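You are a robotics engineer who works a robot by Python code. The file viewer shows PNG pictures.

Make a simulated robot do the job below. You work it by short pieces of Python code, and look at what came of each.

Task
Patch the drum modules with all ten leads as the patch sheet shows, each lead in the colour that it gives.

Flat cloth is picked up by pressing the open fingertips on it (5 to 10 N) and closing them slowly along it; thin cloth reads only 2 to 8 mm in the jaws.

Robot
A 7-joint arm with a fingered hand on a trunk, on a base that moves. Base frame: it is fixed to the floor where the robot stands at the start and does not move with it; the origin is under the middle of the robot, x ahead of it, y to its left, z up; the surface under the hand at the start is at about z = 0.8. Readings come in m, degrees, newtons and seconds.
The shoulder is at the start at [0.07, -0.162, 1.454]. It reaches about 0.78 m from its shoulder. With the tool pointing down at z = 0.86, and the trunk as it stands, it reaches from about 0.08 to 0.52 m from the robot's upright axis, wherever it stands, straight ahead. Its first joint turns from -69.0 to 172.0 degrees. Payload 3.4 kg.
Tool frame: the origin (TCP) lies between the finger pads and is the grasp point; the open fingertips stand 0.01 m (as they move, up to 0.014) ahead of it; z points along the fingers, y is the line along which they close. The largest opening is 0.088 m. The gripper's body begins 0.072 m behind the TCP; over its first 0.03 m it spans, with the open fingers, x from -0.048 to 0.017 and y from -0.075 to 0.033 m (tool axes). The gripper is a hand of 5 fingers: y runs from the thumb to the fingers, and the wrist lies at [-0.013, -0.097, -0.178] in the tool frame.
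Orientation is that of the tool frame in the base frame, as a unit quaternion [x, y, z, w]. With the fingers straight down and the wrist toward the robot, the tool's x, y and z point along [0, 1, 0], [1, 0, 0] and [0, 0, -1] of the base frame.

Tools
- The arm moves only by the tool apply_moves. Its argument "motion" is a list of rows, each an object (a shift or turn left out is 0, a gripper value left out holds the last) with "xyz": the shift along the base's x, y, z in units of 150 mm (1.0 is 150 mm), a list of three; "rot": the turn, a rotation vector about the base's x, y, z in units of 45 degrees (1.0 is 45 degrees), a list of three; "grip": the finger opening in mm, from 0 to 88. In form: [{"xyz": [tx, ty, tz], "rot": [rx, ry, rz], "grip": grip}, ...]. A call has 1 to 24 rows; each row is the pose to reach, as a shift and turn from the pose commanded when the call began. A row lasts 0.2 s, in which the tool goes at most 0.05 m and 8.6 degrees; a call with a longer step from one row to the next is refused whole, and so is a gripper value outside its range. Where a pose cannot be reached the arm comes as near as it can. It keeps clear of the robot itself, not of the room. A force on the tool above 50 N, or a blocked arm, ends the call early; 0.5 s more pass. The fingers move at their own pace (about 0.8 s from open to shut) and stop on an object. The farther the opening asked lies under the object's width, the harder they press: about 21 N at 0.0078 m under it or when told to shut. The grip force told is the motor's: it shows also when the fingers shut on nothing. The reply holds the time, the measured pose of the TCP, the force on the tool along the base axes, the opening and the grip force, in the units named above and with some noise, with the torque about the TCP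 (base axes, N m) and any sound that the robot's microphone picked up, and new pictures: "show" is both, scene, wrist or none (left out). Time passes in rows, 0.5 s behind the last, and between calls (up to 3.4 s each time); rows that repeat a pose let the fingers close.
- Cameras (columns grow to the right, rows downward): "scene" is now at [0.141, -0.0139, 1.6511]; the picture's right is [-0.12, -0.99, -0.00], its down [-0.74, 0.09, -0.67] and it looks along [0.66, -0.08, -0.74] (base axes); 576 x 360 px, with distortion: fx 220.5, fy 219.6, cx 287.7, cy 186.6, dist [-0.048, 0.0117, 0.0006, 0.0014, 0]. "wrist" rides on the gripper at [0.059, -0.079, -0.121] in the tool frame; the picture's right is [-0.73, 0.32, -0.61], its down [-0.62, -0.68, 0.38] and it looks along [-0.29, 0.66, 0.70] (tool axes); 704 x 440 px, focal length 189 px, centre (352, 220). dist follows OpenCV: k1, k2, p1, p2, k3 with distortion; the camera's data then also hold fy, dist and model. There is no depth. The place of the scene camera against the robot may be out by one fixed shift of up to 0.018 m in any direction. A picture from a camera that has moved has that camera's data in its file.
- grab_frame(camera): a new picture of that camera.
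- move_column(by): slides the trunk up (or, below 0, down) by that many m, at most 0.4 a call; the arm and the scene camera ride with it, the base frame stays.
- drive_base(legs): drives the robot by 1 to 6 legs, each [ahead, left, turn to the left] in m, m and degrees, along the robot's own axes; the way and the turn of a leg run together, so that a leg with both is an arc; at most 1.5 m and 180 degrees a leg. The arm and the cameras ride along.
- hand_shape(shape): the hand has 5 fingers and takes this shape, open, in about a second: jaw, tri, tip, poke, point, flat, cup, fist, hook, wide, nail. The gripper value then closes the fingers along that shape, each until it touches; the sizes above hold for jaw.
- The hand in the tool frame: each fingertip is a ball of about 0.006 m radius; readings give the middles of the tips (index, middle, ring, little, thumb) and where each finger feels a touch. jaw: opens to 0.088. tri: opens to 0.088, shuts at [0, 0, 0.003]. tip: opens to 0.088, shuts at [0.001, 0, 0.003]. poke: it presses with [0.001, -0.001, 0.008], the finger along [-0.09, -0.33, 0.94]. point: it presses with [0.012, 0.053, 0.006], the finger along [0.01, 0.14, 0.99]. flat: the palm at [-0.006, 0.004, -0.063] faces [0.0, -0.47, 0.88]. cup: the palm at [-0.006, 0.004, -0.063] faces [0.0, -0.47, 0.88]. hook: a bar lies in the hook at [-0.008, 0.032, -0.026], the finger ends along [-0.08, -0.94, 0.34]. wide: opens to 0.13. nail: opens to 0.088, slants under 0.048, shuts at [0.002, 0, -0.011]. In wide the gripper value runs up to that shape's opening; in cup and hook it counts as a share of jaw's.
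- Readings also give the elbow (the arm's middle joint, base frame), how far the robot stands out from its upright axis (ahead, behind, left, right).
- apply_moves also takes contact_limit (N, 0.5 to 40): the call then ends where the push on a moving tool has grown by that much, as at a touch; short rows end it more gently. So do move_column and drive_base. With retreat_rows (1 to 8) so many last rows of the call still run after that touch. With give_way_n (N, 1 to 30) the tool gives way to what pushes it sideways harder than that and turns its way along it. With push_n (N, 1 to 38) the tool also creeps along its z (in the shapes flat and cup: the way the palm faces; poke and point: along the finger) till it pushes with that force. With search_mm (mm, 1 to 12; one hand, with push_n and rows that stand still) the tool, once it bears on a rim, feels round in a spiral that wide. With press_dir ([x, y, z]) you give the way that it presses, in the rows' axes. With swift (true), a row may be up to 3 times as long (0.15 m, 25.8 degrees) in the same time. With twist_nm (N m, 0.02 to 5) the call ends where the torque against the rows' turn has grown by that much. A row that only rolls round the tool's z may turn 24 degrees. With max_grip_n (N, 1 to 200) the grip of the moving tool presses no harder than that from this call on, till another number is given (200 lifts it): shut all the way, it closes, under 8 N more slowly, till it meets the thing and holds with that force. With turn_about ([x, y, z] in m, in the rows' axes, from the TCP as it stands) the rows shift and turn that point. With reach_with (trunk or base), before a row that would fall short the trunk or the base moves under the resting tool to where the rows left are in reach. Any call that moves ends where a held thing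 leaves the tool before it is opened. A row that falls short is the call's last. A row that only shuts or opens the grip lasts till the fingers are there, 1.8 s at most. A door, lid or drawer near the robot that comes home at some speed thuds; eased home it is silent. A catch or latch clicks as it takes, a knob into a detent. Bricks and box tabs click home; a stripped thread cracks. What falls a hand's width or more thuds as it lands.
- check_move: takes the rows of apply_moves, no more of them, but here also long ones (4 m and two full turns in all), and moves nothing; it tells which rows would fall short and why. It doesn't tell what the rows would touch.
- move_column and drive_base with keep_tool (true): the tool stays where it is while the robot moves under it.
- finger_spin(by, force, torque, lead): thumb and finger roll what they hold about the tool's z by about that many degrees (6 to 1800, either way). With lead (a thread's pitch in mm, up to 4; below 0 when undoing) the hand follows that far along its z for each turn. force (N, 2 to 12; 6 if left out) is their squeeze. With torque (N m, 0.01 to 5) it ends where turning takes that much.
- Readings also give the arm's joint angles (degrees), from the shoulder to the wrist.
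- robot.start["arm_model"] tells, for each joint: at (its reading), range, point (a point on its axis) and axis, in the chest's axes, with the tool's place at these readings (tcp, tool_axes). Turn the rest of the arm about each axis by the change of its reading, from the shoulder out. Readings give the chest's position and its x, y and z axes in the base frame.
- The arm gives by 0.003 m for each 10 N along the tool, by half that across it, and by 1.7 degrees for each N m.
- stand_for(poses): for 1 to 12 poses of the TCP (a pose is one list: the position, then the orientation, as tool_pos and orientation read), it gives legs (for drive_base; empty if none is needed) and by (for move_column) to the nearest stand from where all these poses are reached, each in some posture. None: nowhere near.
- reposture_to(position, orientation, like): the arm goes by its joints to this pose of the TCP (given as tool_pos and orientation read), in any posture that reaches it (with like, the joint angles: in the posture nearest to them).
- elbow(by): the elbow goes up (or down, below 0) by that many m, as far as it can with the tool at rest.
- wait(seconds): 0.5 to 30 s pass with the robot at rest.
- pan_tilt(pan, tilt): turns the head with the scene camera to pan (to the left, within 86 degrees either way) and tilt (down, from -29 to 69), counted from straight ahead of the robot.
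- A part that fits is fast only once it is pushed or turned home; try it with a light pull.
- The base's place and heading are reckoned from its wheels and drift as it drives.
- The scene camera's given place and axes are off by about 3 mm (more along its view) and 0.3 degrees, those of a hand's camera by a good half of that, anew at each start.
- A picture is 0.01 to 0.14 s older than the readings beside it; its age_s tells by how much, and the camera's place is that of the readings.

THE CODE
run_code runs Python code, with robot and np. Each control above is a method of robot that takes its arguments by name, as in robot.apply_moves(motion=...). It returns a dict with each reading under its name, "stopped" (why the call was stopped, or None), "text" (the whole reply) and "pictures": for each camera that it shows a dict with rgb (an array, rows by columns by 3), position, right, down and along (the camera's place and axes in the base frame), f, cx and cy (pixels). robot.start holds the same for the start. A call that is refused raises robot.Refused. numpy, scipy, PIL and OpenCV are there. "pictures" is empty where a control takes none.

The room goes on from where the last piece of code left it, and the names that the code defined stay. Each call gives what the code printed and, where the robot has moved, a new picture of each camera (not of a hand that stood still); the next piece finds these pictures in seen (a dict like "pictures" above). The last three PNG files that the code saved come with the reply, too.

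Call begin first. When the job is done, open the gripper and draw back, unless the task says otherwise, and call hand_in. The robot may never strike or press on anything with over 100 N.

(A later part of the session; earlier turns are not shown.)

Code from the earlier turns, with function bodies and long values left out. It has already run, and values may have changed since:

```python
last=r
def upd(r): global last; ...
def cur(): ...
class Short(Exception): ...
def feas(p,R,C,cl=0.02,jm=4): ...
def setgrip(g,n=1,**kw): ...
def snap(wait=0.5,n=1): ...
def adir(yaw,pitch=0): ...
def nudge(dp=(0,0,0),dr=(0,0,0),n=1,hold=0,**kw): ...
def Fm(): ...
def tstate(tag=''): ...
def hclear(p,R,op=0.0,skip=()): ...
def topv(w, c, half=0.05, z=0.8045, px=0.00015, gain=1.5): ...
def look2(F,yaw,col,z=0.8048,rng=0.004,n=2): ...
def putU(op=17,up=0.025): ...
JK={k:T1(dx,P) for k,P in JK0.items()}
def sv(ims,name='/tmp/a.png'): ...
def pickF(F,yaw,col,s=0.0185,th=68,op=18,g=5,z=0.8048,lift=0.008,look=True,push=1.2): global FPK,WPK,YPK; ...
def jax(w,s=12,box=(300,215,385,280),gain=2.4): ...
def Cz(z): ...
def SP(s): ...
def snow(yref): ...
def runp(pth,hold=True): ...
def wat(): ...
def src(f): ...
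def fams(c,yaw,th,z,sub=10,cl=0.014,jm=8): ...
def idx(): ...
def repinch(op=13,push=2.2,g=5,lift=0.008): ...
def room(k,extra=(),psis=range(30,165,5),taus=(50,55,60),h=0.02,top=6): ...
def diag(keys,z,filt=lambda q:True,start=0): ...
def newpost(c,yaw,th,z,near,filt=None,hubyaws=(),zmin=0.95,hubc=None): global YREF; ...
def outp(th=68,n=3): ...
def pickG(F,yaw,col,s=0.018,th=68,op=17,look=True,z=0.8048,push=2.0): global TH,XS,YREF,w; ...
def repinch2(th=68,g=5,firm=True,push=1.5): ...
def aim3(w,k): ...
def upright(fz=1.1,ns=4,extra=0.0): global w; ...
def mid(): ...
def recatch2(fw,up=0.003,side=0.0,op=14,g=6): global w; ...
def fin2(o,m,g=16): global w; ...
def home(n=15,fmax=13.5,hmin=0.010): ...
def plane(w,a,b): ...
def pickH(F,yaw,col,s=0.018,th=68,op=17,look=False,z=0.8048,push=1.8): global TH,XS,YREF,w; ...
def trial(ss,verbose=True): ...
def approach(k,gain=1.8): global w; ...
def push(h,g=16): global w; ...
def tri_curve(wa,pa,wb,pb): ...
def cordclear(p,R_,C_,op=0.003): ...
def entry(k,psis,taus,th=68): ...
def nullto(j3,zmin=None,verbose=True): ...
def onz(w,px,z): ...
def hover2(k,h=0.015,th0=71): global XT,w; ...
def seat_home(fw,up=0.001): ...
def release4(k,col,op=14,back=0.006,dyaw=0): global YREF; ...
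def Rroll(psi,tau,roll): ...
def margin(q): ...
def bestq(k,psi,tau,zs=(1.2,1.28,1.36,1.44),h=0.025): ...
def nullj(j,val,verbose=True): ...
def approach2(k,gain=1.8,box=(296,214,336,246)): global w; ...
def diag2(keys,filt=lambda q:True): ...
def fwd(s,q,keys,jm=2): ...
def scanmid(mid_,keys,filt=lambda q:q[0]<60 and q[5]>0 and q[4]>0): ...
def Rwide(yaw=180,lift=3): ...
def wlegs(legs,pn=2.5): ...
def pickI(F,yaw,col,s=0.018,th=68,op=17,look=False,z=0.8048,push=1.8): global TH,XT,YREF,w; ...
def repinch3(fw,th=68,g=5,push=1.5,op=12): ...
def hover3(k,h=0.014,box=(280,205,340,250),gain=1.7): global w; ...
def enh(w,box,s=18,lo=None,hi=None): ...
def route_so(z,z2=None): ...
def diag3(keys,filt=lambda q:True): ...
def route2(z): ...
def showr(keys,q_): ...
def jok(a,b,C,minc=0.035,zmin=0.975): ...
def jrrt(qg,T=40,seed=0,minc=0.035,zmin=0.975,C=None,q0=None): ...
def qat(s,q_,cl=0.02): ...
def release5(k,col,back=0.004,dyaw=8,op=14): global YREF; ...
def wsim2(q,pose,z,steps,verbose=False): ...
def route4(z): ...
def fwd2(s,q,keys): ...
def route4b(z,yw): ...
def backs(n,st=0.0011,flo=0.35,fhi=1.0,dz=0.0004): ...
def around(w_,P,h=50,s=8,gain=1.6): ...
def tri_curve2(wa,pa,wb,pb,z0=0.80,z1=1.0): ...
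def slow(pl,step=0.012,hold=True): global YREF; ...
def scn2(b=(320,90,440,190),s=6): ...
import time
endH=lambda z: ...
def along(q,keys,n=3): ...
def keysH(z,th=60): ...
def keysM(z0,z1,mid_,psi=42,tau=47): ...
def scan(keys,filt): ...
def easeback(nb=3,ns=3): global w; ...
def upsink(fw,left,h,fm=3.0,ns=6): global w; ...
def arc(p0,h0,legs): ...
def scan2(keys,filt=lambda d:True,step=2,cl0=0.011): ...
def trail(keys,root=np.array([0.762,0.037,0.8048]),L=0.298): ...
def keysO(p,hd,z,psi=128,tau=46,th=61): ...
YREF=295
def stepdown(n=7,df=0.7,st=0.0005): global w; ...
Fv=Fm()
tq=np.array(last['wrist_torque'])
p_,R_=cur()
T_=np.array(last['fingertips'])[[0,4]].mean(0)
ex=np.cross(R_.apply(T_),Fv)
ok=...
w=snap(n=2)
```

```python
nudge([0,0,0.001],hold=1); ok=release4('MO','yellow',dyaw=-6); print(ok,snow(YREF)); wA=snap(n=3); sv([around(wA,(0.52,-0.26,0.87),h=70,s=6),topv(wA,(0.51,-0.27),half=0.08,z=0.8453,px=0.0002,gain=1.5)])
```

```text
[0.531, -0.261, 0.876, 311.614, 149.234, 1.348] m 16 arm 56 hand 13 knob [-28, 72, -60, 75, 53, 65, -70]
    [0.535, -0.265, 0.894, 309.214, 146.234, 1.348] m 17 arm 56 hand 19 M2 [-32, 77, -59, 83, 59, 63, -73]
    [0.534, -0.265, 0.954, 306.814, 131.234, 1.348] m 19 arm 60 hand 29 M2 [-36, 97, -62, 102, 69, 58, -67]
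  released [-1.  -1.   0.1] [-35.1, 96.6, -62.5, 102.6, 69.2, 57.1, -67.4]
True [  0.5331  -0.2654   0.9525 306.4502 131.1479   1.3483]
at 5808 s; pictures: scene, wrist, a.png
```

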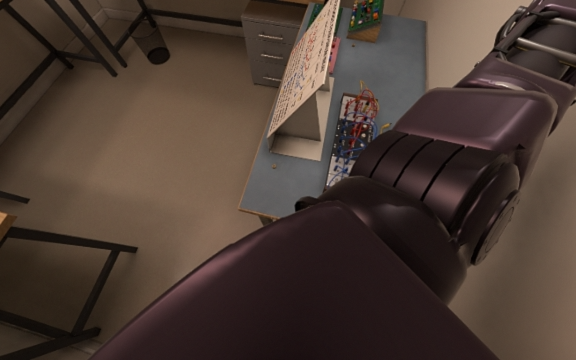

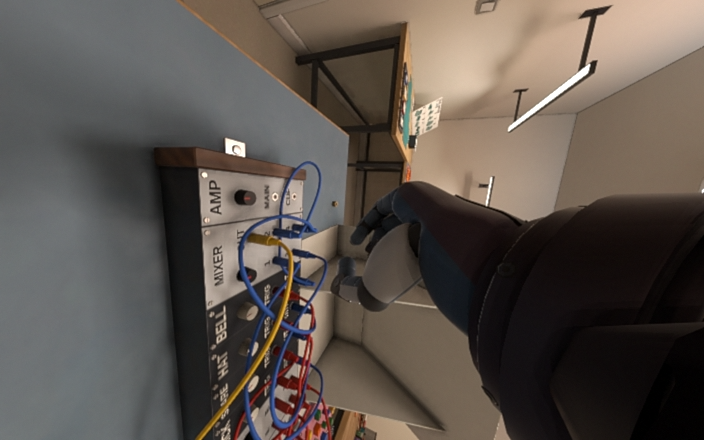

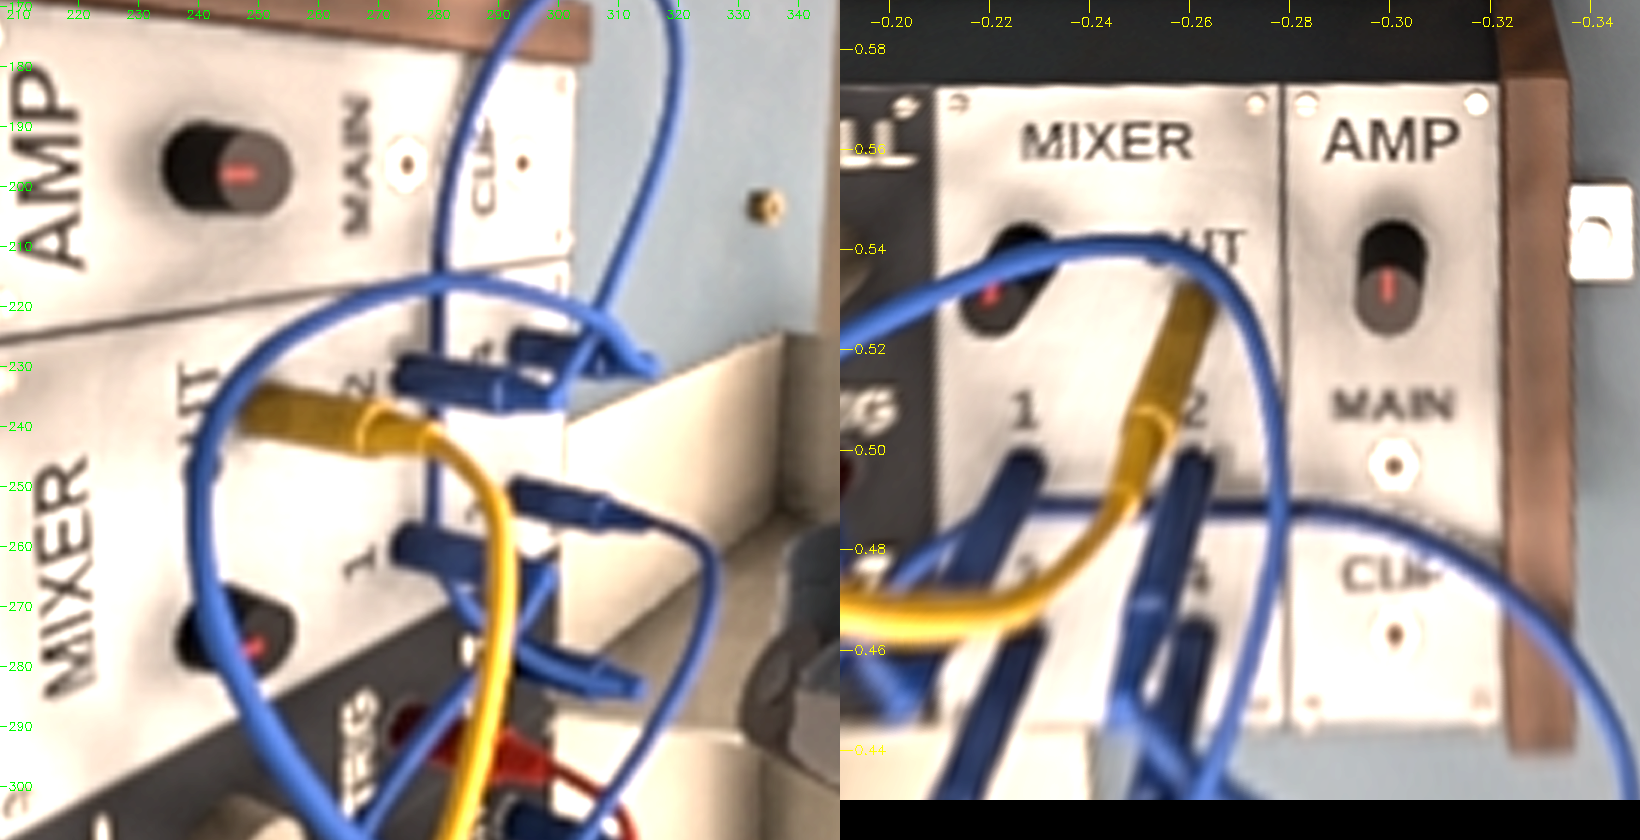

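```python
pl=[[0.54,-0.265,0.99,300,115,1.348],[0.54,-0.265,0.99,300,115,1.44],[0.57,-0.22,1.01,265,92,1.44],[0.60,-0.17,1.01,230,80,1.44]]
if trial(pl):
    runp([np.array(x,float) for x in pl],hold=False); wB=snap(n=3); sv([topv(wB,(0.68,-0.12),half=0.11,px=0.00026)])
```

```text
[0.54, -0.265, 0.99, 300.0, 115.0, 1.348] m 25 arm 84 hand 75 MO [-37, 110, -63, 110, 71, 53, -49]
    [0.54, -0.265, 0.99, 300.0, 115.0, 1.44] m 27 arm 83 hand 95 wall [-38, 90, -50, 94, 57, 40, -42]
    [0.57, -0.22, 1.01, 265.0, 92.0, 1.44] m 26 arm 83 hand 80 wall [-40, 96, -49, 88, 59, 40, 5]
    [0.6, -0.17, 1.01, 230.0, 80.0, 1.44] m 25 arm 47 hand 44 wall [-41, 91, -49, 76, 66, 42, 39]
   [0.54, -0.26, 0.99, 300.0, 115.0, 1.35] w 12.9 f 0.1 [-37, 110, -64, 111, 71, 52, -50] 0.097
   [0.54, -0.26, 0.99, 300.0, 115.0, 1.44] w 12.9 f 0.2 [-34, 90, -55, 95, 58, 40, -42] 0.083
   [0.57, -0.22, 1.01, 265.0, 92.0, 1.44] w 12.9 f 0.0 [-35, 95, -54, 88, 58, 39, 6] 0.082
   [0.6, -0.17, 1.01, 230.0, 80.0, 1.44] w 12.9 f 0.0 [-36, 92, -55, 78, 68, 42, 37] 0.048
at 5816 s; pictures: scene, wrist, a.png
```

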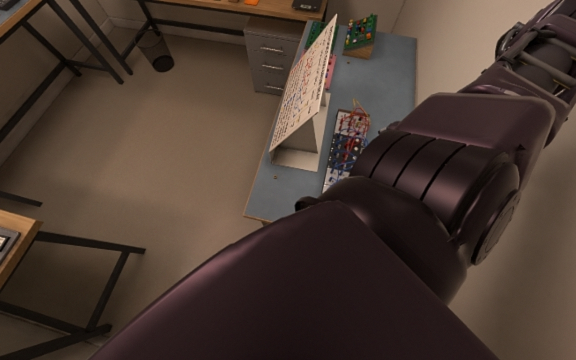

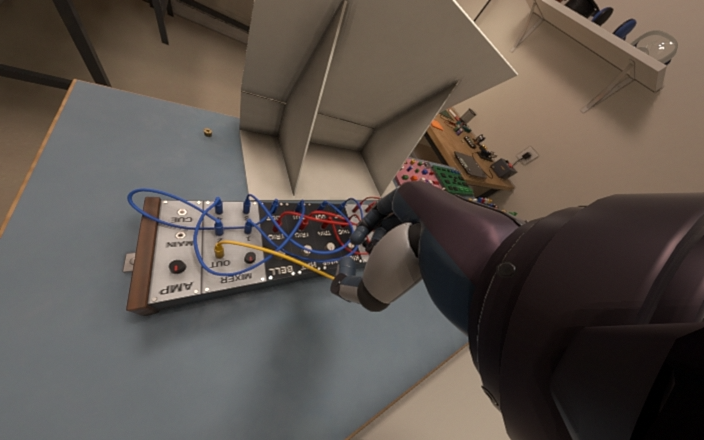

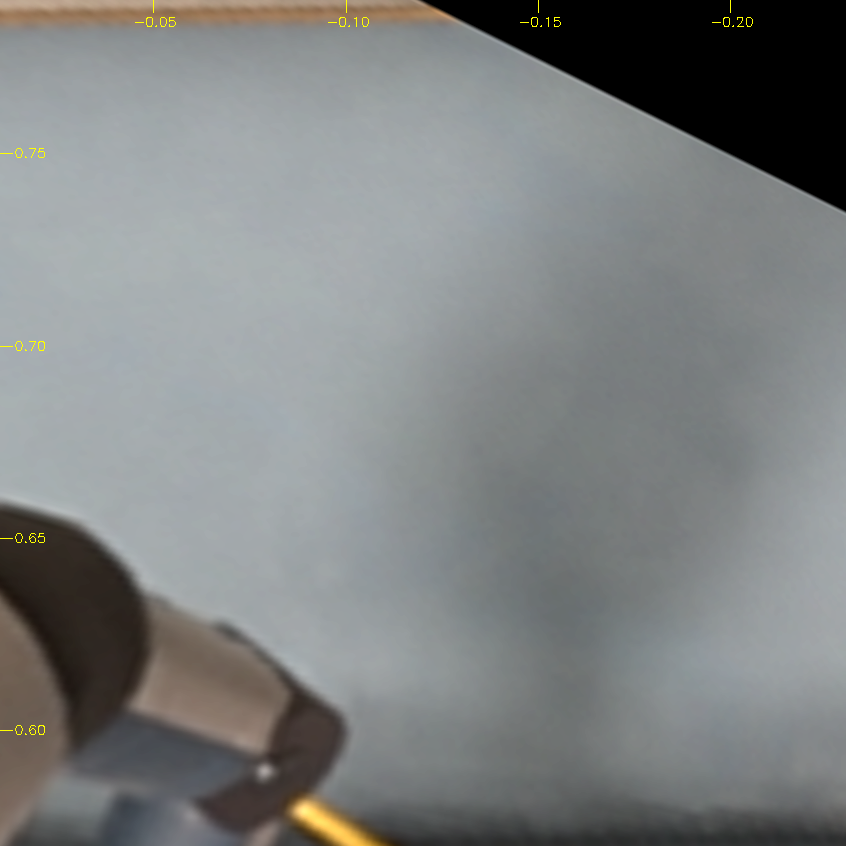

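```python
pl=[[0.60,-0.08,1.01,215,80,1.44],[0.60,-0.02,1.01,205,80,1.44]]
if trial(pl):
    runp([np.array(x,float) for x in pl],hold=False); wB=snap(n=3); sv([topv(wB,(0.64,-0.04),half=0.1,px=0.00022)])
```

```text
[0.6, -0.08, 1.01, 215.0, 80.0, 1.44] m 31 arm 49 hand 46 wall [-24, 84, -48, 58, 42, 31, 71]
    [0.6, -0.02, 1.01, 205.0, 80.0, 1.44] m 37 arm 59 hand 56 wall [-1, 76, -58, 39, 14, 31, 102]
   [0.6, -0.08, 1.01, 215.0, 80.0, 1.44] w 12.9 f 0.0 [-24, 84, -48, 59, 44, 30, 70] 0.058
   [0.6, -0.02, 1.01, 205.0, 80.0, 1.44] w 12.9 f 0.1 [-1, 77, -58, 40, 15, 30, 101] 0.068
at 5820 s; pictures: scene, wrist, a.png
```

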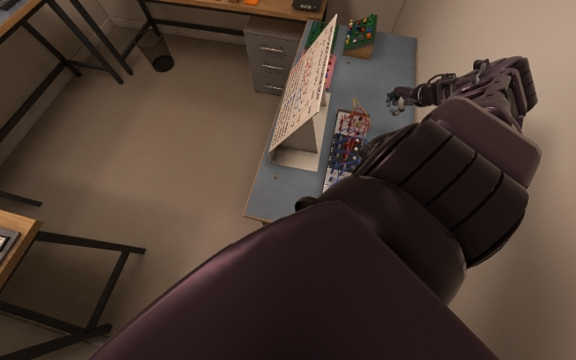

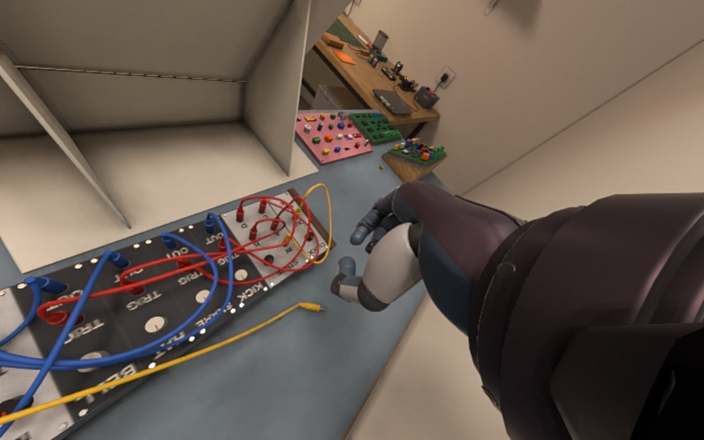

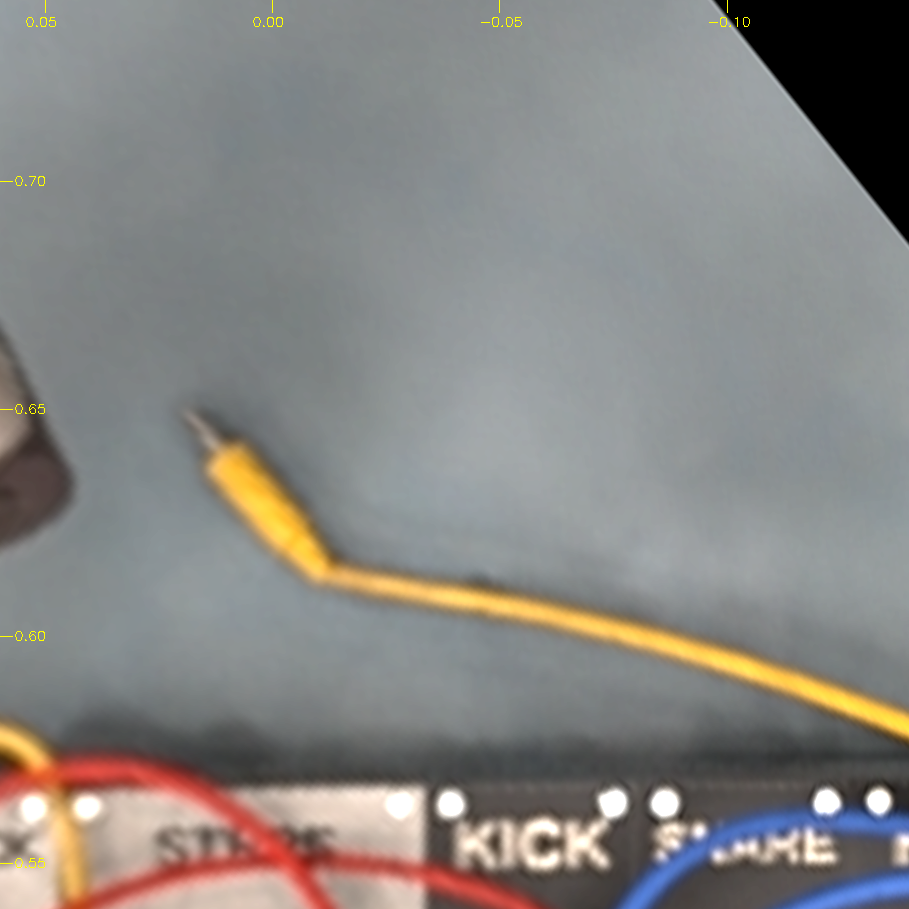

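```python
Fy=np.array([0.640,0.0108,0.8048]); c=Fy-adir(38)*0.013
for z,th in ((1.30,90),(1.24,90),(1.24,100),(1.18,90)):
    print(z,th)
    pl=[[0.615,-0.01,0.99,212,85,1.44],[0.615,-0.01,0.99,212,85,1.36],[c[0],c[1],0.90,218,th,1.36],[c[0],c[1],0.90,218,th,z],[c[0],c[1],0.807,218,th,z],[c[0],c[1]-0.005,0.83,222,th,z],[0.635,-0.02,0.83,260,th,z],[0.65,-0.04,0.83,295,th-8,z],[0.65,-0.04,0.807,295,th-8,z]]
    print(trial(pl))
```

```text
1.3 90
    [0.615, -0.01, 0.99, 212.0, 85.0, 1.44] m -50 arm -1000 hand 55 wall [10, 66, -62, 17, 3, 42, 102]
    [0.615, -0.01, 0.99, 212.0, 85.0, 1.36] m -7 arm 57 hand 55 wall [-7, 88, -57, 48, 20, 32, 95]
    [0.63, 0.003, 0.9, 218.0, 90.0, 1.36] m -50 arm -1000 hand 45 wall [10, 69, -60, 18, -2, 44, 98]
    [0.63, 0.003, 0.9, 218.0, 90.0, 1.3] m -50 arm -1000 hand 45 wall [7, 75, -59, 25, 0, 42, 96]
    [0.63, 0.003, 0.807, 218.0, 90.0, 1.3] m -50 arm -1000 hand 20 table [13, 69, -60, 13, -4, 47, 96]
    [0.63, -0.002, 0.83, 222.0, 90.0, 1.3] m -50 arm -1000 hand 22 case [13, 69, -60, 13, -4, 47, 96]
    [0.635, -0.02, 0.83, 260.0, 90.0, 1.3] m -50 arm -1000 hand 15 wall [13, 69, -60, 13, -4, 47, 96]
    [0.65, -0.04, 0.83, 295.0, 82.0, 1.3] m -50 arm -1000 hand 12 wall [13, 69, -60, 13, -4, 47, 96]
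    [0.65, -0.04, 0.807, 295.0, 82.0, 1.3] m -50 arm -1000 hand 19 table [13, 69, -60, 13, -4, 47, 96]
False
1.24 90
    [0.615, -0.01, 0.99, 212.0, 85.0, 1.44] m -50 arm -1000 hand 55 wall [10, 66, -62, 17, 3, 42, 102]
    [0.615, -0.01, 0.99, 212.0, 85.0, 1.36] m -7 arm 57 hand 55 wall [-7, 88, -57, 48, 20, 32, 95]
    [0.63, 0.003, 0.9, 218.0, 90.0, 1.36] m -50 arm -1000 hand 45 wall [10, 69, -60, 18, -2, 44, 98]
    [0.63, 0.003, 0.9, 218.0, 90.0, 1.24] m -50 arm -1000 hand 45 wall [14, 68, -61, 11, -4, 48, 95]
    [0.63, 0.003, 0.807, 218.0, 90.0, 1.24] m -50 arm -1000 hand 20 table [11, 70, -59, 16, -4, 45, 95]
    [0.63, -0.002, 0.83, 222.0, 90.0, 1.24] m -50 arm -1000 hand 22 case [10, 70, -57, 16, -5, 48, 92]
    [0.635, -0.02, 0.83, 260.0, 90.0, 1.24] m -50 arm -1000 hand 15 wall [10, 70, -57, 16, -5, 48, 92]
    [0.65, -0.04, 0.83, 295.0, 82.0, 1.24] m -50 arm -1000 hand 12 wall [10, 70, -57, 16, -5, 48, 92]
    [0.65, -0.04, 0.807, 295.0, 82.0, 1.24] m -50 arm -1000 hand 19 table [10, 70, -57, 16, -5, 48, 92]
False
1.24 100
    [0.615, -0.01, 0.99, 212.0, 85.0, 1.44] m -50 arm -1000 hand 55 wall [10, 66, -62, 17, 3, 42, 102]
    [0.615, -0.01, 0.99, 212.0, 85.0, 1.36] m -7 arm 57 hand 55 wall [-7, 88, -57, 48, 20, 32, 95]
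    [0.63, 0.003, 0.9, 218.0, 100.0, 1.36] m -7 arm 59 hand 56 wall [13, 63, -60, 12, -2, 34, 85]
    [0.63, 0.003, 0.9, 218.0, 100.0, 1.24] m 32 arm 71 hand 61 case [-17, 97, -54, 60, 41, 21, 68]
    [0.63, 0.003, 0.807, 218.0, 100.0, 1.24] m 34 arm 71 hand 18 case [-1, 74, -50, 36, 1, 24, 87]
    [0.63, -0.002, 0.83, 222.0, 100.0, 1.24] m 37 arm 65 hand 18 case [-11, 80, -45, 44, 8, 24, 81]
    [0.635, -0.02, 0.83, 260.0, 100.0, 1.24] m -50 arm -1000 hand 17 case [2, 72, -47, 22, -6, 49, 70]
    [0.65, -0.04, 0.83, 295.0, 92.0, 1.24] m -50 arm -1000 hand 9 wall [2, 72, -47, 22, -6, 49, 70]
    [0.65, -0.04, 0.807, 295.0, 92.0, 1.24] m -50 arm -1000 hand 14 wall [2, 72, -47, 22, -6, 49, 70]
False
1.18 90
    [0.615, -0.01, 0.99, 212.0, 85.0, 1.44] m -50 arm -1000 hand 55 wall [10, 66, -62, 17, 3, 42, 102]
    [0.615, -0.01, 0.99, 212.0, 85.0, 1.36] m -7 arm 57 hand 55 wall [-7, 88, -57, 48, 20, 32, 95]
    [0.63, 0.003, 0.9, 218.0, 90.0, 1.36] m -50 arm -1000 hand 45 wall [10, 69, -60, 18, -2, 44, 98]
    [0.63, 0.003, 0.9, 218.0, 90.0, 1.18] m -50 arm -1000 hand 45 wall [-11, 102, -63, 55, 31, 37, 88]
    [0.63, 0.003, 0.807, 218.0, 90.0, 1.18] m 35 arm 48 hand 20 table [-5, 82, -50, 37, 4, 37, 96]
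    [0.63, -0.002, 0.83, 222.0, 90.0, 1.18] m 37 arm 43 hand 22 case [-12, 88, -50, 42, 13, 39, 90]
    [0.635, -0.02, 0.83, 260.0, 90.0, 1.18] m -50 arm -1000 hand 15 wall [2, 79, -48, 24, -8, 58, 86]
    [0.65, -0.04, 0.83, 295.0, 82.0, 1.18] m -50 arm -1000 hand 12 wall [2, 79, -48, 24, -8, 58, 86]
    [0.65, -0.04, 0.807, 295.0, 82.0, 1.18] m -50 arm -1000 hand 19 table [2, 79, -48, 24, -8, 58, 86]
False
at 5820 s; pictures: none, as the robot has not moved
```

```python
for z,th in ((1.14,95),(1.10,92)):
    print(z,th)
    pl=[[0.60,-0.02,1.01,205,80,1.30],[0.62,-0.01,0.98,214,90,1.30],[0.62,-0.01,0.98,214,90,1.20],[c[0],c[1],0.88,218,th,1.20],[c[0],c[1],0.88,218,th,z],[c[0],c[1],0.807,218,th,z],[c[0],c[1]-0.005,0.83,222,th,z],[0.632,-0.035,0.83,258,th-4,z],[0.64,-0.06,0.83,292,th-10,z],[0.64,-0.06,0.807,292,th-10,z]]
    print(trial(pl))
```

```text
1.14 95
    [0.6, -0.02, 1.01, 205.0, 80.0, 1.3] m 41 arm 68 hand 65 wall [-13, 106, -64, 68, 48, 31, 89]
    [0.62, -0.01, 0.98, 214.0, 90.0, 1.3] m 42 arm 62 hand 60 wall [-15, 100, -60, 61, 40, 29, 80]
    [0.62, -0.01, 0.98, 214.0, 90.0, 1.2] m 31 arm 62 hand 60 wall [-12, 116, -69, 70, 46, 35, 84]
    [0.63, 0.003, 0.88, 218.0, 95.0, 1.2] m 32 arm 59 hand 46 case [-18, 99, -55, 57, 36, 29, 78]
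    [0.63, 0.003, 0.88, 218.0, 95.0, 1.14] m 38 arm 59 hand 46 case [-15, 109, -64, 64, 43, 32, 77]
    [0.63, 0.003, 0.807, 218.0, 95.0, 1.14] m 39 arm 59 hand 21 case [-20, 96, -52, 55, 33, 28, 79]
    [0.63, -0.002, 0.83, 222.0, 95.0, 1.14] m 46 arm 54 hand 20 case [-18, 101, -58, 58, 39, 33, 74]
    [0.632, -0.035, 0.83, 258.0, 91.0, 1.14] m -7 arm 21 hand 16 case [-9, 85, -41, 28, -6, 71, 70]
    [0.64, -0.06, 0.83, 292.0, 85.0, 1.14] m -50 arm -1000 hand 16 wall [8, 80, -41, 16, -24, 81, 70]
    [0.64, -0.06, 0.807, 292.0, 85.0, 1.14] m -50 arm -1000 hand 20 table [8, 80, -41, 16, -24, 81, 70]
False
1.1 92
    [0.6, -0.02, 1.01, 205.0, 80.0, 1.3] m 41 arm 68 hand 65 wall [-13, 106, -64, 68, 48, 31, 89]
    [0.62, -0.01, 0.98, 214.0, 90.0, 1.3] m 42 arm 62 hand 60 wall [-15, 100, -60, 61, 40, 29, 80]
    [0.62, -0.01, 0.98, 214.0, 90.0, 1.2] m 31 arm 62 hand 60 wall [-12, 116, -69, 70, 46, 35, 84]
    [0.63, 0.003, 0.88, 218.0, 92.0, 1.2] m 32 arm 52 hand 46 case [-21, 97, -52, 53, 32, 33, 83]
    [0.63, 0.003, 0.88, 218.0, 92.0, 1.1] m 33 arm 52 hand 46 case [-16, 114, -67, 63, 44, 40, 83]
    [0.63, 0.003, 0.807, 218.0, 92.0, 1.1] m 35 arm 52 hand 21 table [-20, 102, -57, 57, 39, 35, 81]
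    [0.63, -0.002, 0.83, 222.0, 92.0, 1.1] m 41 arm 48 hand 21 case [-18, 106, -62, 58, 41, 39, 78]
    [0.632, -0.035, 0.83, 258.0, 88.0, 1.1] m -7 arm 19 hand 16 case [-19, 90, -33, 29, -3, 76, 74]
    [0.64, -0.06, 0.83, 292.0, 82.0, 1.1] m -50 arm -1000 hand 16 wall [-19, 90, -33, 29, -3, 76, 74]
    [0.64, -0.06, 0.807, 292.0, 82.0, 1.1] m -50 arm -1000 hand 19 table [-19, 90, -33, 29, -3, 76, 74]
False
at 5820 s; pictures: none, as the robot has not moved
```

```python
Pk=Fy-adir(38)*0.0175; Pk[2]=0.807
for th in (64,75,90):
    print(th,hclear(*SP(np.r_[Pk,38,th,1.2]),0.009))
    for z in (1.08,1.16,1.24):
        s_,F_=fams(Pk,38,th,z,cl=0.012,jm=6); print('  ',z,[np.round(np.degrees(q)).astype(int).tolist() for q in F_])
```

```text
64 (-0.0136, 'IN')
   1.08 []
   1.16 []
   1.24 []
75 (0.0038, 'IN')
   1.08 []
   1.16 []
   1.24 []
90 (0.0163, 'case')
   1.08 []
   1.16 []
   1.24 []
at 5820 s; pictures: none, as the robot has not moved
```

```python
for z,th2,yw,p in ((1.18,115,285,(0.65,-0.04)),(1.18,125,295,(0.648,-0.04)),(1.14,120,290,(0.65,-0.04))):
    print(z,th2); th=100
    pl=[[0.60,-0.02,1.01,205,80,1.30],[0.62,-0.01,0.98,214,90,1.30],[0.62,-0.01,0.98,214,90,1.22],[c[0],c[1],0.88,218,th,1.22],[c[0],c[1],0.88,218,th,z],[c[0],c[1],0.807,218,th,z],[c[0]+0.004,c[1]-0.005,0.83,222,th,z],[0.65,-0.03,0.835,255,th2-6,z],[p[0],p[1],0.83,yw,th2,z],[p[0],p[1],0.81,yw,th2,z]]
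    print(trial(pl))
```

```text
1.18 115
    [0.6, -0.02, 1.01, 205.0, 80.0, 1.3] m 41 arm 68 hand 65 wall [-13, 106, -64, 68, 48, 31, 89]
    [0.62, -0.01, 0.98, 214.0, 90.0, 1.3] m 42 arm 62 hand 60 wall [-15, 100, -60, 61, 40, 29, 80]
    [0.62, -0.01, 0.98, 214.0, 90.0, 1.22] m 34 arm 62 hand 60 wall [-12, 113, -67, 69, 46, 34, 82]
    [0.63, 0.003, 0.88, 218.0, 100.0, 1.22] m 35 arm 63 hand 46 case [-13, 97, -57, 60, 38, 20, 70]
    [0.63, 0.003, 0.88, 218.0, 100.0, 1.18] m 43 arm 71 hand 46 case [-11, 104, -62, 65, 44, 22, 68]
    [0.63, 0.003, 0.807, 218.0, 100.0, 1.18] m 45 arm 71 hand 18 case [-14, 90, -50, 54, 26, 19, 76]
    [0.634, -0.002, 0.83, 222.0, 100.0, 1.18] m 50 arm 61 hand 20 case [-16, 95, -55, 57, 39, 25, 66]
    [0.65, -0.03, 0.835, 255.0, 109.0, 1.18] m 33 arm 17 hand 14 wall [-15, 94, -66, 52, 45, 48, 32]
    [0.65, -0.04, 0.83, 285.0, 115.0, 1.18] m -7 arm -8 hand -10 wall [-3, 79, -61, 20, 15, 76, 24]
    [0.65, -0.04, 0.81, 285.0, 115.0, 1.18] m -50 arm -1000 hand -10 wall [4, 73, -62, 9, 8, 81, 25]
False
1.18 125
    [0.6, -0.02, 1.01, 205.0, 80.0, 1.3] m 41 arm 68 hand 65 wall [-13, 106, -64, 68, 48, 31, 89]
    [0.62, -0.01, 0.98, 214.0, 90.0, 1.3] m 42 arm 62 hand 60 wall [-15, 100, -60, 61, 40, 29, 80]
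    [0.62, -0.01, 0.98, 214.0, 90.0, 1.22] m 34 arm 62 hand 60 wall [-12, 113, -67, 69, 46, 34, 82]
    [0.63, 0.003, 0.88, 218.0, 100.0, 1.22] m 35 arm 63 hand 46 case [-13, 97, -57, 60, 38, 20, 70]
    [0.63, 0.003, 0.88, 218.0, 100.0, 1.18] m 43 arm 71 hand 46 case [-11, 104, -62, 65, 44, 22, 68]
    [0.63, 0.003, 0.807, 218.0, 100.0, 1.18] m 45 arm 71 hand 18 case [-14, 90, -50, 54, 26, 19, 76]
    [0.634, -0.002, 0.83, 222.0, 100.0, 1.18] m 50 arm 61 hand 20 case [-16, 95, -55, 57, 39, 25, 66]
    [0.65, -0.03, 0.835, 255.0, 119.0, 1.18] m 38 arm 24 hand 22 wall [-9, 97, -75, 63, 66, 43, 7]
    [0.648, -0.04, 0.83, 295.0, 125.0, 1.18] m -50 arm -1000 hand -23 wall [-3, 79, -72, 23, 31, 77, 9]
    [0.648, -0.04, 0.81, 295.0, 125.0, 1.18] m -50 arm -1000 hand -23 wall [-3, 79, -72, 23, 31, 77, 9]
False
1.14 120
    [0.6, -0.02, 1.01, 205.0, 80.0, 1.3] m 41 arm 68 hand 65 wall [-13, 106, -64, 68, 48, 31, 89]
    [0.62, -0.01, 0.98, 214.0, 90.0, 1.3] m 42 arm 62 hand 60 wall [-15, 100, -60, 61, 40, 29, 80]
    [0.62, -0.01, 0.98, 214.0, 90.0, 1.22] m 34 arm 62 hand 60 wall [-12, 113, -67, 69, 46, 34, 82]
    [0.63, 0.003, 0.88, 218.0, 100.0, 1.22] m 35 arm 63 hand 46 case [-13, 97, -57, 60, 38, 20, 70]
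    [0.63, 0.003, 0.88, 218.0, 100.0, 1.14] m 36 arm 71 hand 46 case [-10, 111, -65, 69, 46, 24, 70]
    [0.63, 0.003, 0.807, 218.0, 100.0, 1.14] m 38 arm 71 hand 18 case [-13, 98, -58, 61, 40, 21, 69]
    [0.634, -0.002, 0.83, 222.0, 100.0, 1.14] m 45 arm 61 hand 20 case [-11, 102, -63, 63, 44, 26, 65]
    [0.65, -0.03, 0.835, 255.0, 114.0, 1.14] m 37 arm 20 hand 18 wall [2, 102, -83, 64, 52, 44, 22]
    [0.65, -0.04, 0.83, 290.0, 120.0, 1.14] m 5 arm -15 hand -17 wall [2, 89, -82, 35, 34, 76, 11]
    [0.65, -0.04, 0.81, 290.0, 120.0, 1.14] m -7 arm -15 hand -17 wall [2, 84, -81, 28, 32, 77, 13]
False
at 5820 s; pictures: none, as the robot has not moved
```

```python
z=1.16; th=98
plr=[[0.60,-0.02,1.01,205,80,1.30],[0.62,-0.01,0.98,214,90,1.30],[0.62,-0.01,0.98,214,90,1.22],[c[0],c[1],0.88,218,th,1.22],[c[0],c[1],0.88,218,th,z],[c[0],c[1],0.807,218,th,z],[c[0]+0.004,c[1]-0.005,0.825,222,th,z],[0.645,-0.03,0.83,250,110,z],[0.644,-0.04,0.825,270,114,z],[0.644,-0.04,0.81,270,114,z]]
print(trial(plr))
N=JK['MAIN']
def keysN(p,hd,z0,z1,psi=45,tau=50): return [[p[0],p[1],0.807,hd,64,z0],[p[0]+0.012,p[1]-0.025,0.87,hd+15,68,z0],[p[0]+0.012,p[1]-0.025,0.87,hd+15,68,z1],[0.645,-0.12,0.94,140,78,z1],[0.59,-0.20,0.98,180,94,z1],[0.525,-0.27,0.98,210,112,z1],[N[0],N[1],N[2]+0.11,psi+180,90+tau-10,z1],[N[0],N[1],N[2]+0.055,psi+180,90+tau,z1],[N[0],N[1],N[2]+0.016,psi+180,90+tau,z1]]
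for z0,z1 in ((1.30,1.40),(1.34,1.44)):
    print(z0,z1); scan2(keysN((0.644,-0.045),88,z0,z1),lambda d:d[5]<0 and abs(d[4])<100,step=2)
```

```text
[0.6, -0.02, 1.01, 205.0, 80.0, 1.3] m 41 arm 68 hand 65 wall [-13, 106, -64, 68, 48, 31, 89]
    [0.62, -0.01, 0.98, 214.0, 90.0, 1.3] m 42 arm 62 hand 60 wall [-15, 100, -60, 61, 40, 29, 80]
    [0.62, -0.01, 0.98, 214.0, 90.0, 1.22] m 34 arm 62 hand 60 wall [-12, 113, -67, 69, 46, 34, 82]
    [0.63, 0.003, 0.88, 218.0, 98.0, 1.22] m 35 arm 62 hand 46 case [-16, 96, -55, 58, 35, 23, 74]
    [0.63, 0.003, 0.88, 218.0, 98.0, 1.16] m 40 arm 66 hand 46 case [-13, 107, -63, 65, 44, 26, 72]
    [0.63, 0.003, 0.807, 218.0, 98.0, 1.16] m 42 arm 66 hand 19 case [-18, 93, -50, 55, 31, 23, 76]
    [0.634, -0.002, 0.825, 222.0, 98.0, 1.16] m 48 arm 57 hand 21 case [-17, 97, -56, 57, 39, 28, 69]
    [0.645, -0.03, 0.83, 250.0, 110.0, 1.16] m 39 arm 29 hand 23 case [-10, 99, -72, 61, 54, 42, 28]
    [0.644, -0.04, 0.825, 270.0, 114.0, 1.16] m 25 arm 9 hand 7 wall [-10, 94, -72, 52, 44, 56, 19]
    [0.644, -0.04, 0.81, 270.0, 114.0, 1.16] m 25 arm 9 hand 7 wall [-9, 91, -71, 48, 42, 56, 20]
True
1.3 1.4
starts 86
1.34 1.44
starts 89
at 5820 s; pictures: none, as the robot has not moved
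```

```python
K_=keysN((0.644,-0.045),88,1.34,1.44); s0=np.array(K_[0]); Q,E=feas(*SP(s0),Cz(s0[5]),cl=0.011,jm=6)
for tq in ((10,40,20,40,-15,-50,130),(20,28,70,40,-50,-45,100)):
    q=min(Q,key=lambda q:np.abs(np.degrees(q)-tq).max()); print(np.round(np.degrees(q))); along(q,K_)
for psi in (45,60):
    s_,F_=fams(N+[0,0,0.03],psi+180,140,1.44); print(psi,[np.round(np.degrees(q)).astype(int).tolist() for q in F_])
```

```text
[  6.  38.  18.  31. -13. -53. 138.]
   [0.656, -0.07, 0.87, 103.0, 68.0, 1.34] m 16 arm 85 [-23, 39, 28, 71, 2, -65, 122] min|J6| 56
   [0.656, -0.07, 0.87, 103.0, 68.0, 1.44] m 21 arm 85 [0, 37, 16, 28, -11, -38, 129] min|J6| 38
   [0.645, -0.12, 0.94, 140.0, 78.0, 1.44] m 25 arm 34 [-41, 44, 19, 78, 10, -42, 105] min|J6| 42
   [0.59, -0.2, 0.98, 180.0, 94.0, 1.44] m 5 arm -7 [-61, 49, 18, 105, 2, -44, 87] min|J6| 42
   [0.525, -0.27, 0.98, 210.0, 112.0, 1.44] m 6 arm -7 [-55, 47, 2, 119, -19, -58, 68] min|J6| 46
   [0.497, -0.3, 0.956, 225.0, 130.0, 1.44] m 14 arm 7 [-44, 39, -15, 114, -41, -66, 55] min|J6| 61
   [0.497, -0.3, 0.901, 225.0, 140.0, 1.44] m 16 arm 33 [-35, 28, -18, 95, -56, -64, 56] min|J6| 64
   [0.497, -0.3, 0.862, 225.0, 140.0, 1.44] m 18 arm 57 [-30, 25, -20, 83, -61, -60, 62] min|J6| 60
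[ 20.  27.  79.  31. -67. -40. 117.]
   [0.656, -0.07, 0.87, 103.0, 68.0, 1.34] m 31 arm 85 [15, 14, 82, 71, -34, -50, 66] min|J6| 41
   [0.656, -0.07, 0.87, 103.0, 68.0, 1.44] m 26 arm 85 [14, 27, 83, 28, -61, -27, 101] min|J6| 27
   [0.645, -0.12, 0.94, 140.0, 78.0, 1.44] m 32 arm 50 [-7, 12, 69, 78, 3, -49, 32] min|J6| 28
   [0.59, -0.2, 0.98, 180.0, 94.0, 1.44] m 25 arm 11 [-28, 7, 53, 105, 17, -56, 9] min|J6| 50
   [0.525, -0.27, 0.98, 210.0, 112.0, 1.44] m 23 arm -23 [-38, 0, 36, 119, 3, -48, -6] min|J6| 48
   [0.497, -0.3, 0.956, 225.0, 130.0, 1.44] m 13 arm -64 [-38, -10, 28, 114, -23, -30, -13] min|J6| 30
   [0.497, -0.3, 0.901, 225.0, 140.0, 1.44] m 1 arm -64 [-24, -22, 44, 95, -52, -7, -6] min|J6| 7
   [0.497, -0.3, 0.862, 225.0, 140.0, 1.44] m -50 arm -1000 [-22, -23, 47, 92, -55, -4, -5] min|J6| 4
45 [[-26, 35, -35, 88, 129, 71, -113], [-26, 35, -35, 88, -51, -71, 67]]
60 [[160, 134, 125, 87, 126, 71, -103], [160, 134, 125, 87, -54, -71, 77], [-20, 46, -55, 87, 126, 71, -103], [-38, 22, -9, 87, 105, 41, -120], [-20, 46, -55, 87, -54, -71, 77], [-38, 22, -9, 87, -75, -41, 60]]
at 5820 s; pictures: none, as the robot has not moved
```

```python
def keysN(p,hd,z0,z1,mid_,psi=48,tau=48): return [[p[0],p[1],0.807,hd,64,z0],[p[0]+0.012,p[1]-0.025,0.87,hd+15,68,z0],[p[0]+0.012,p[1]-0.025,0.87,hd+15,68,z1]]+[m+[z1] for m in mid_]+[[N[0],N[1],N[2]+0.095,psi+180,90+tau-10,z1],[N[0],N[1],N[2]+0.055,psi+180,90+tau,z1],[N[0],N[1],N[2]+0.016,psi+180,90+tau,z1]]
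midN=[[[0.64,-0.13,0.92,140,76],[0.59,-0.22,0.955,180,92],[0.53,-0.285,0.955,212,112]],[[0.645,-0.15,0.90,140,74],[0.605,-0.27,0.925,185,90],[0.545,-0.32,0.935,215,112]]]
t0=time.time()
for i,m in enumerate(midN):
    print(i); SCN=scan2(keysN((0.642,-0.045),87,1.33,1.44,m),lambda d:d[5]<0 and -70<d[4]<10 and 10<d[2]<80,step=1)
print(time.time()-t0)
```

```text
0
starts 87
1
starts 87
3.796802282333374
at 5820 s; pictures: none, as the robot has not moved
```

```python
K_=keysN((0.642,-0.045),87,1.33,1.44,midN[0]); s0=np.array(K_[0]); Q,E=feas(*SP(s0),Cz(s0[5]),cl=0.011,jm=6)
for tq in ((8,33,40,35,-30,-50,130),(12,30,55,35,-45,-47,120)):
    q=min(Q,key=lambda q:np.abs(np.degrees(q)-tq).max()); print(np.round(np.degrees(q))); along(q,K_)
```

```text
[  8.  31.  42.  38. -31. -54. 127.]
   [0.654, -0.07, 0.87, 102.0, 68.0, 1.33] m 16 arm 88 [-10, 26, 48, 74, -13, -65, 100] min|J6| 57
   [0.654, -0.07, 0.87, 102.0, 68.0, 1.44] m 20 arm 88 [4, 31, 41, 28, -30, -36, 119] min|J6| 36
   [0.64, -0.13, 0.92, 140.0, 76.0, 1.44] m 36 arm 77 [-30, 27, 36, 75, 6, -40, 79] min|J6| 39
   [0.59, -0.22, 0.955, 180.0, 92.0, 1.44] m 15 arm 9 [-51, 31, 25, 102, 6, -41, 63] min|J6| 40
   [0.53, -0.285, 0.955, 212.0, 112.0, 1.44] m 14 arm 9 [-52, 28, 11, 114, -19, -46, 46] min|J6| 42
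   [0.497, -0.3, 0.941, 228.0, 128.0, 1.44] m 16 arm 19 [-47, 23, 1, 111, -42, -46, 39] min|J6| 46
   [0.497, -0.3, 0.901, 228.0, 138.0, 1.44] m 21 arm 26 [-39, 15, -1, 96, -62, -45, 45] min|J6| 45
   [0.497, -0.3, 0.862, 228.0, 138.0, 1.44] m 28 arm 20 [-34, 14, -2, 84, -70, -42, 55] min|J6| 42
[ 13.  27.  59.  38. -46. -50. 120.]
   [0.654, -0.07, 0.87, 102.0, 68.0, 1.33] m 20 arm 88 [0, 19, 63, 74, -23, -61, 85] min|J6| 52
   [0.654, -0.07, 0.87, 102.0, 68.0, 1.44] m 25 arm 88 [8, 29, 59, 28, -43, -33, 112] min|J6| 33
   [0.64, -0.13, 0.92, 140.0, 76.0, 1.44] m 38 arm 55 [-22, 18, 49, 75, 6, -42, 59] min|J6| 35
   [0.59, -0.22, 0.955, 180.0, 92.0, 1.44] m 22 arm 41 [-44, 19, 35, 102, 12, -43, 40] min|J6| 42
   [0.53, -0.285, 0.955, 212.0, 112.0, 1.44] m 18 arm 35 [-48, 16, 20, 114, -12, -43, 26] min|J6| 43
   [0.497, -0.3, 0.941, 228.0, 128.0, 1.44] m 19 arm 6 [-45, 9, 13, 111, -36, -36, 20] min|J6| 36
   [0.497, -0.3, 0.901, 228.0, 138.0, 1.44] m 20 arm -40 [-36, -3, 19, 96, -65, -26, 29] min|J6| 26
   [0.497, -0.3, 0.862, 228.0, 138.0, 1.44] m 19 arm -44 [-31, -4, 21, 84, -83, -22, 46] min|J6| 22
at 5820 s; pictures: none, as the robot has not moved
```

```python
setgrip(19); runp([np.array(x,float) for x in plr[:5]],hold=False)
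slow([[c[0]+0.008,c[1]+0.006,0.835,218,98,1.16]],hold=False,step=0.01)
F,y_,rms,w=look2(Fy,38,'y',rng=0.008); sv([IML,topv(w,c[:2],half=0.05)])
```

```text
[0.6, -0.02, 1.01, 205.0, 80.0, 1.3] w 18.5 f 0.0 [-14, 108, -64, 69, 50, 31, 88] 0.067
   [0.62, -0.01, 0.98, 214.0, 90.0, 1.3] w 18.5 f 0.0 [-15, 101, -60, 63, 43, 28, 78] 0.065
   [0.62, -0.01, 0.98, 214.0, 90.0, 1.22] w 18.5 f 0.1 [-12, 114, -68, 70, 47, 33, 80] 0.063
   [0.63, 0.0, 0.88, 218.0, 98.0, 1.22] w 18.5 f 0.0 [-15, 95, -55, 57, 36, 23, 73] 0.064
   [0.63, 0.0, 0.88, 218.0, 98.0, 1.16] w 18.5 f 0.0 [-12, 107, -64, 66, 46, 26, 71] 0.066
   [0.638, 0.009, 0.835, 218.0, 98.0, 1.16] w 18.5 f 0.1 F [-0.5 -0.7 -0.1] [-18, 98, -55, 56, 37, 26, 74] 0.057 
  plug [0.6399 0.0091 0.8048] yaw 41.1 rms 0.08 | edge [ 0.1 -0. ] -1.6
at 5832 s; pictures: scene, wrist, a.png
```

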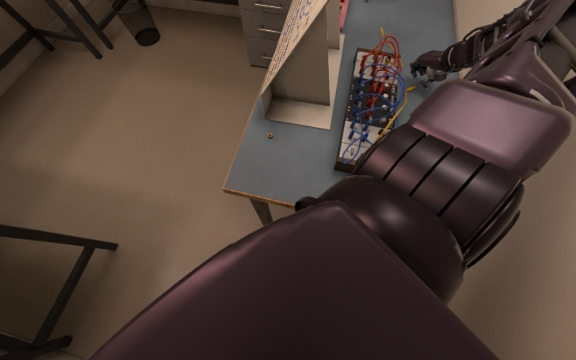

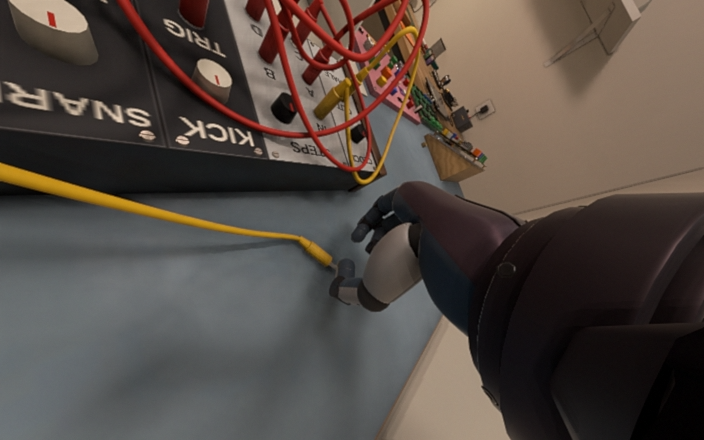

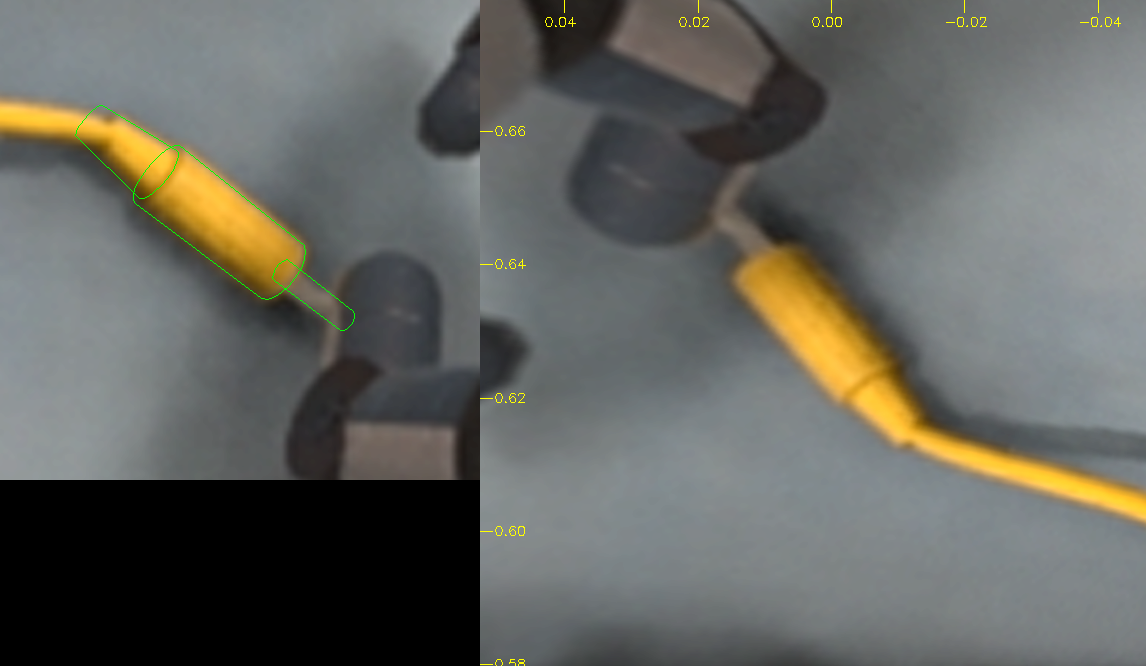

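```python
c=np.array([0.640,0.0091,0.8048])-adir(40)*0.012
ok=pickF(c+adir(220)*0.018,220,'y',s=0.018,th=97,op=17,look=False,push=2.2); YREF=220; print(ok,outp(97))
ks=[[0.636,-0.003,0.822,226,98,1.16],[0.643,-0.015,0.826,250,108,1.16],[0.642,-0.022,0.822,268,112,1.16]]
if ok and trial(ks+[[0.642,-0.022,0.809,268,112,1.16]]):
    try:
        ok=slow(ks,step=0.008); print(ok)
        if ok: putU(op=19,up=0.022)
    except Short as e: print('Short',e)
w=snap(n=3); sv([topv(w,(0.64,-0.02),half=0.06)])
```

```text
down -0.5  shut -0.6 w 5.6 f 5.1 Fz 1.7 sep 17.1 I[  3.5   6.7 -10.6] T[  1.9 -10.3 -12. ] t0[ 1.2 -2.5  2.6] t4[0.1 4.3 1.1]
  lift w 5.2 f 4.7 Fz -0.0 sep 18.1 I[  2.5   7.7 -10.2] T[  1.9 -10.3 -12. ] t0[ 1.1 -4.9 -1. ] t4[0.1 3.9 1.1]
True 0.7918512547582485
    [0.636, -0.003, 0.822, 226.0, 98.0, 1.16] m 49 arm 49 hand 22 case [-17, 95, -55, 53, 34, 32, 70]
    [0.643, -0.015, 0.826, 250.0, 108.0, 1.16] m 37 arm 29 hand 24 case [-15, 95, -63, 52, 41, 44, 40]
    [0.642, -0.022, 0.822, 268.0, 112.0, 1.16] m 24 arm 13 hand 11 wall [-13, 89, -60, 41, 30, 57, 31]
    [0.642, -0.022, 0.809, 268.0, 112.0, 1.16] m 24 arm 13 hand 11 wall [-11, 86, -59, 37, 26, 57, 33]
   [0.636, -0.003, 0.822, 226.0, 98.0, 1.16] w 5.2 f 5.1 F [0.3 0.  0.3] [-17, 96, -57, 54, 36, 32, 68] 0.050 
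   [0.643, -0.015, 0.826, 250.0, 108.0, 1.16] w 5.2 f 4.9 F [ 0.4  0.1 -1. ] [-14, 96, -64, 53, 43, 44, 39] 0.026 
   [0.642, -0.022, 0.822, 268.0, 112.0, 1.16] w 4.7 f 5.2 F [ 0.  -0.3 -0.7] [-13, 90, -62, 43, 32, 57, 30] 0.013 
True
at 5849 s; pictures: scene, wrist, a.png
```

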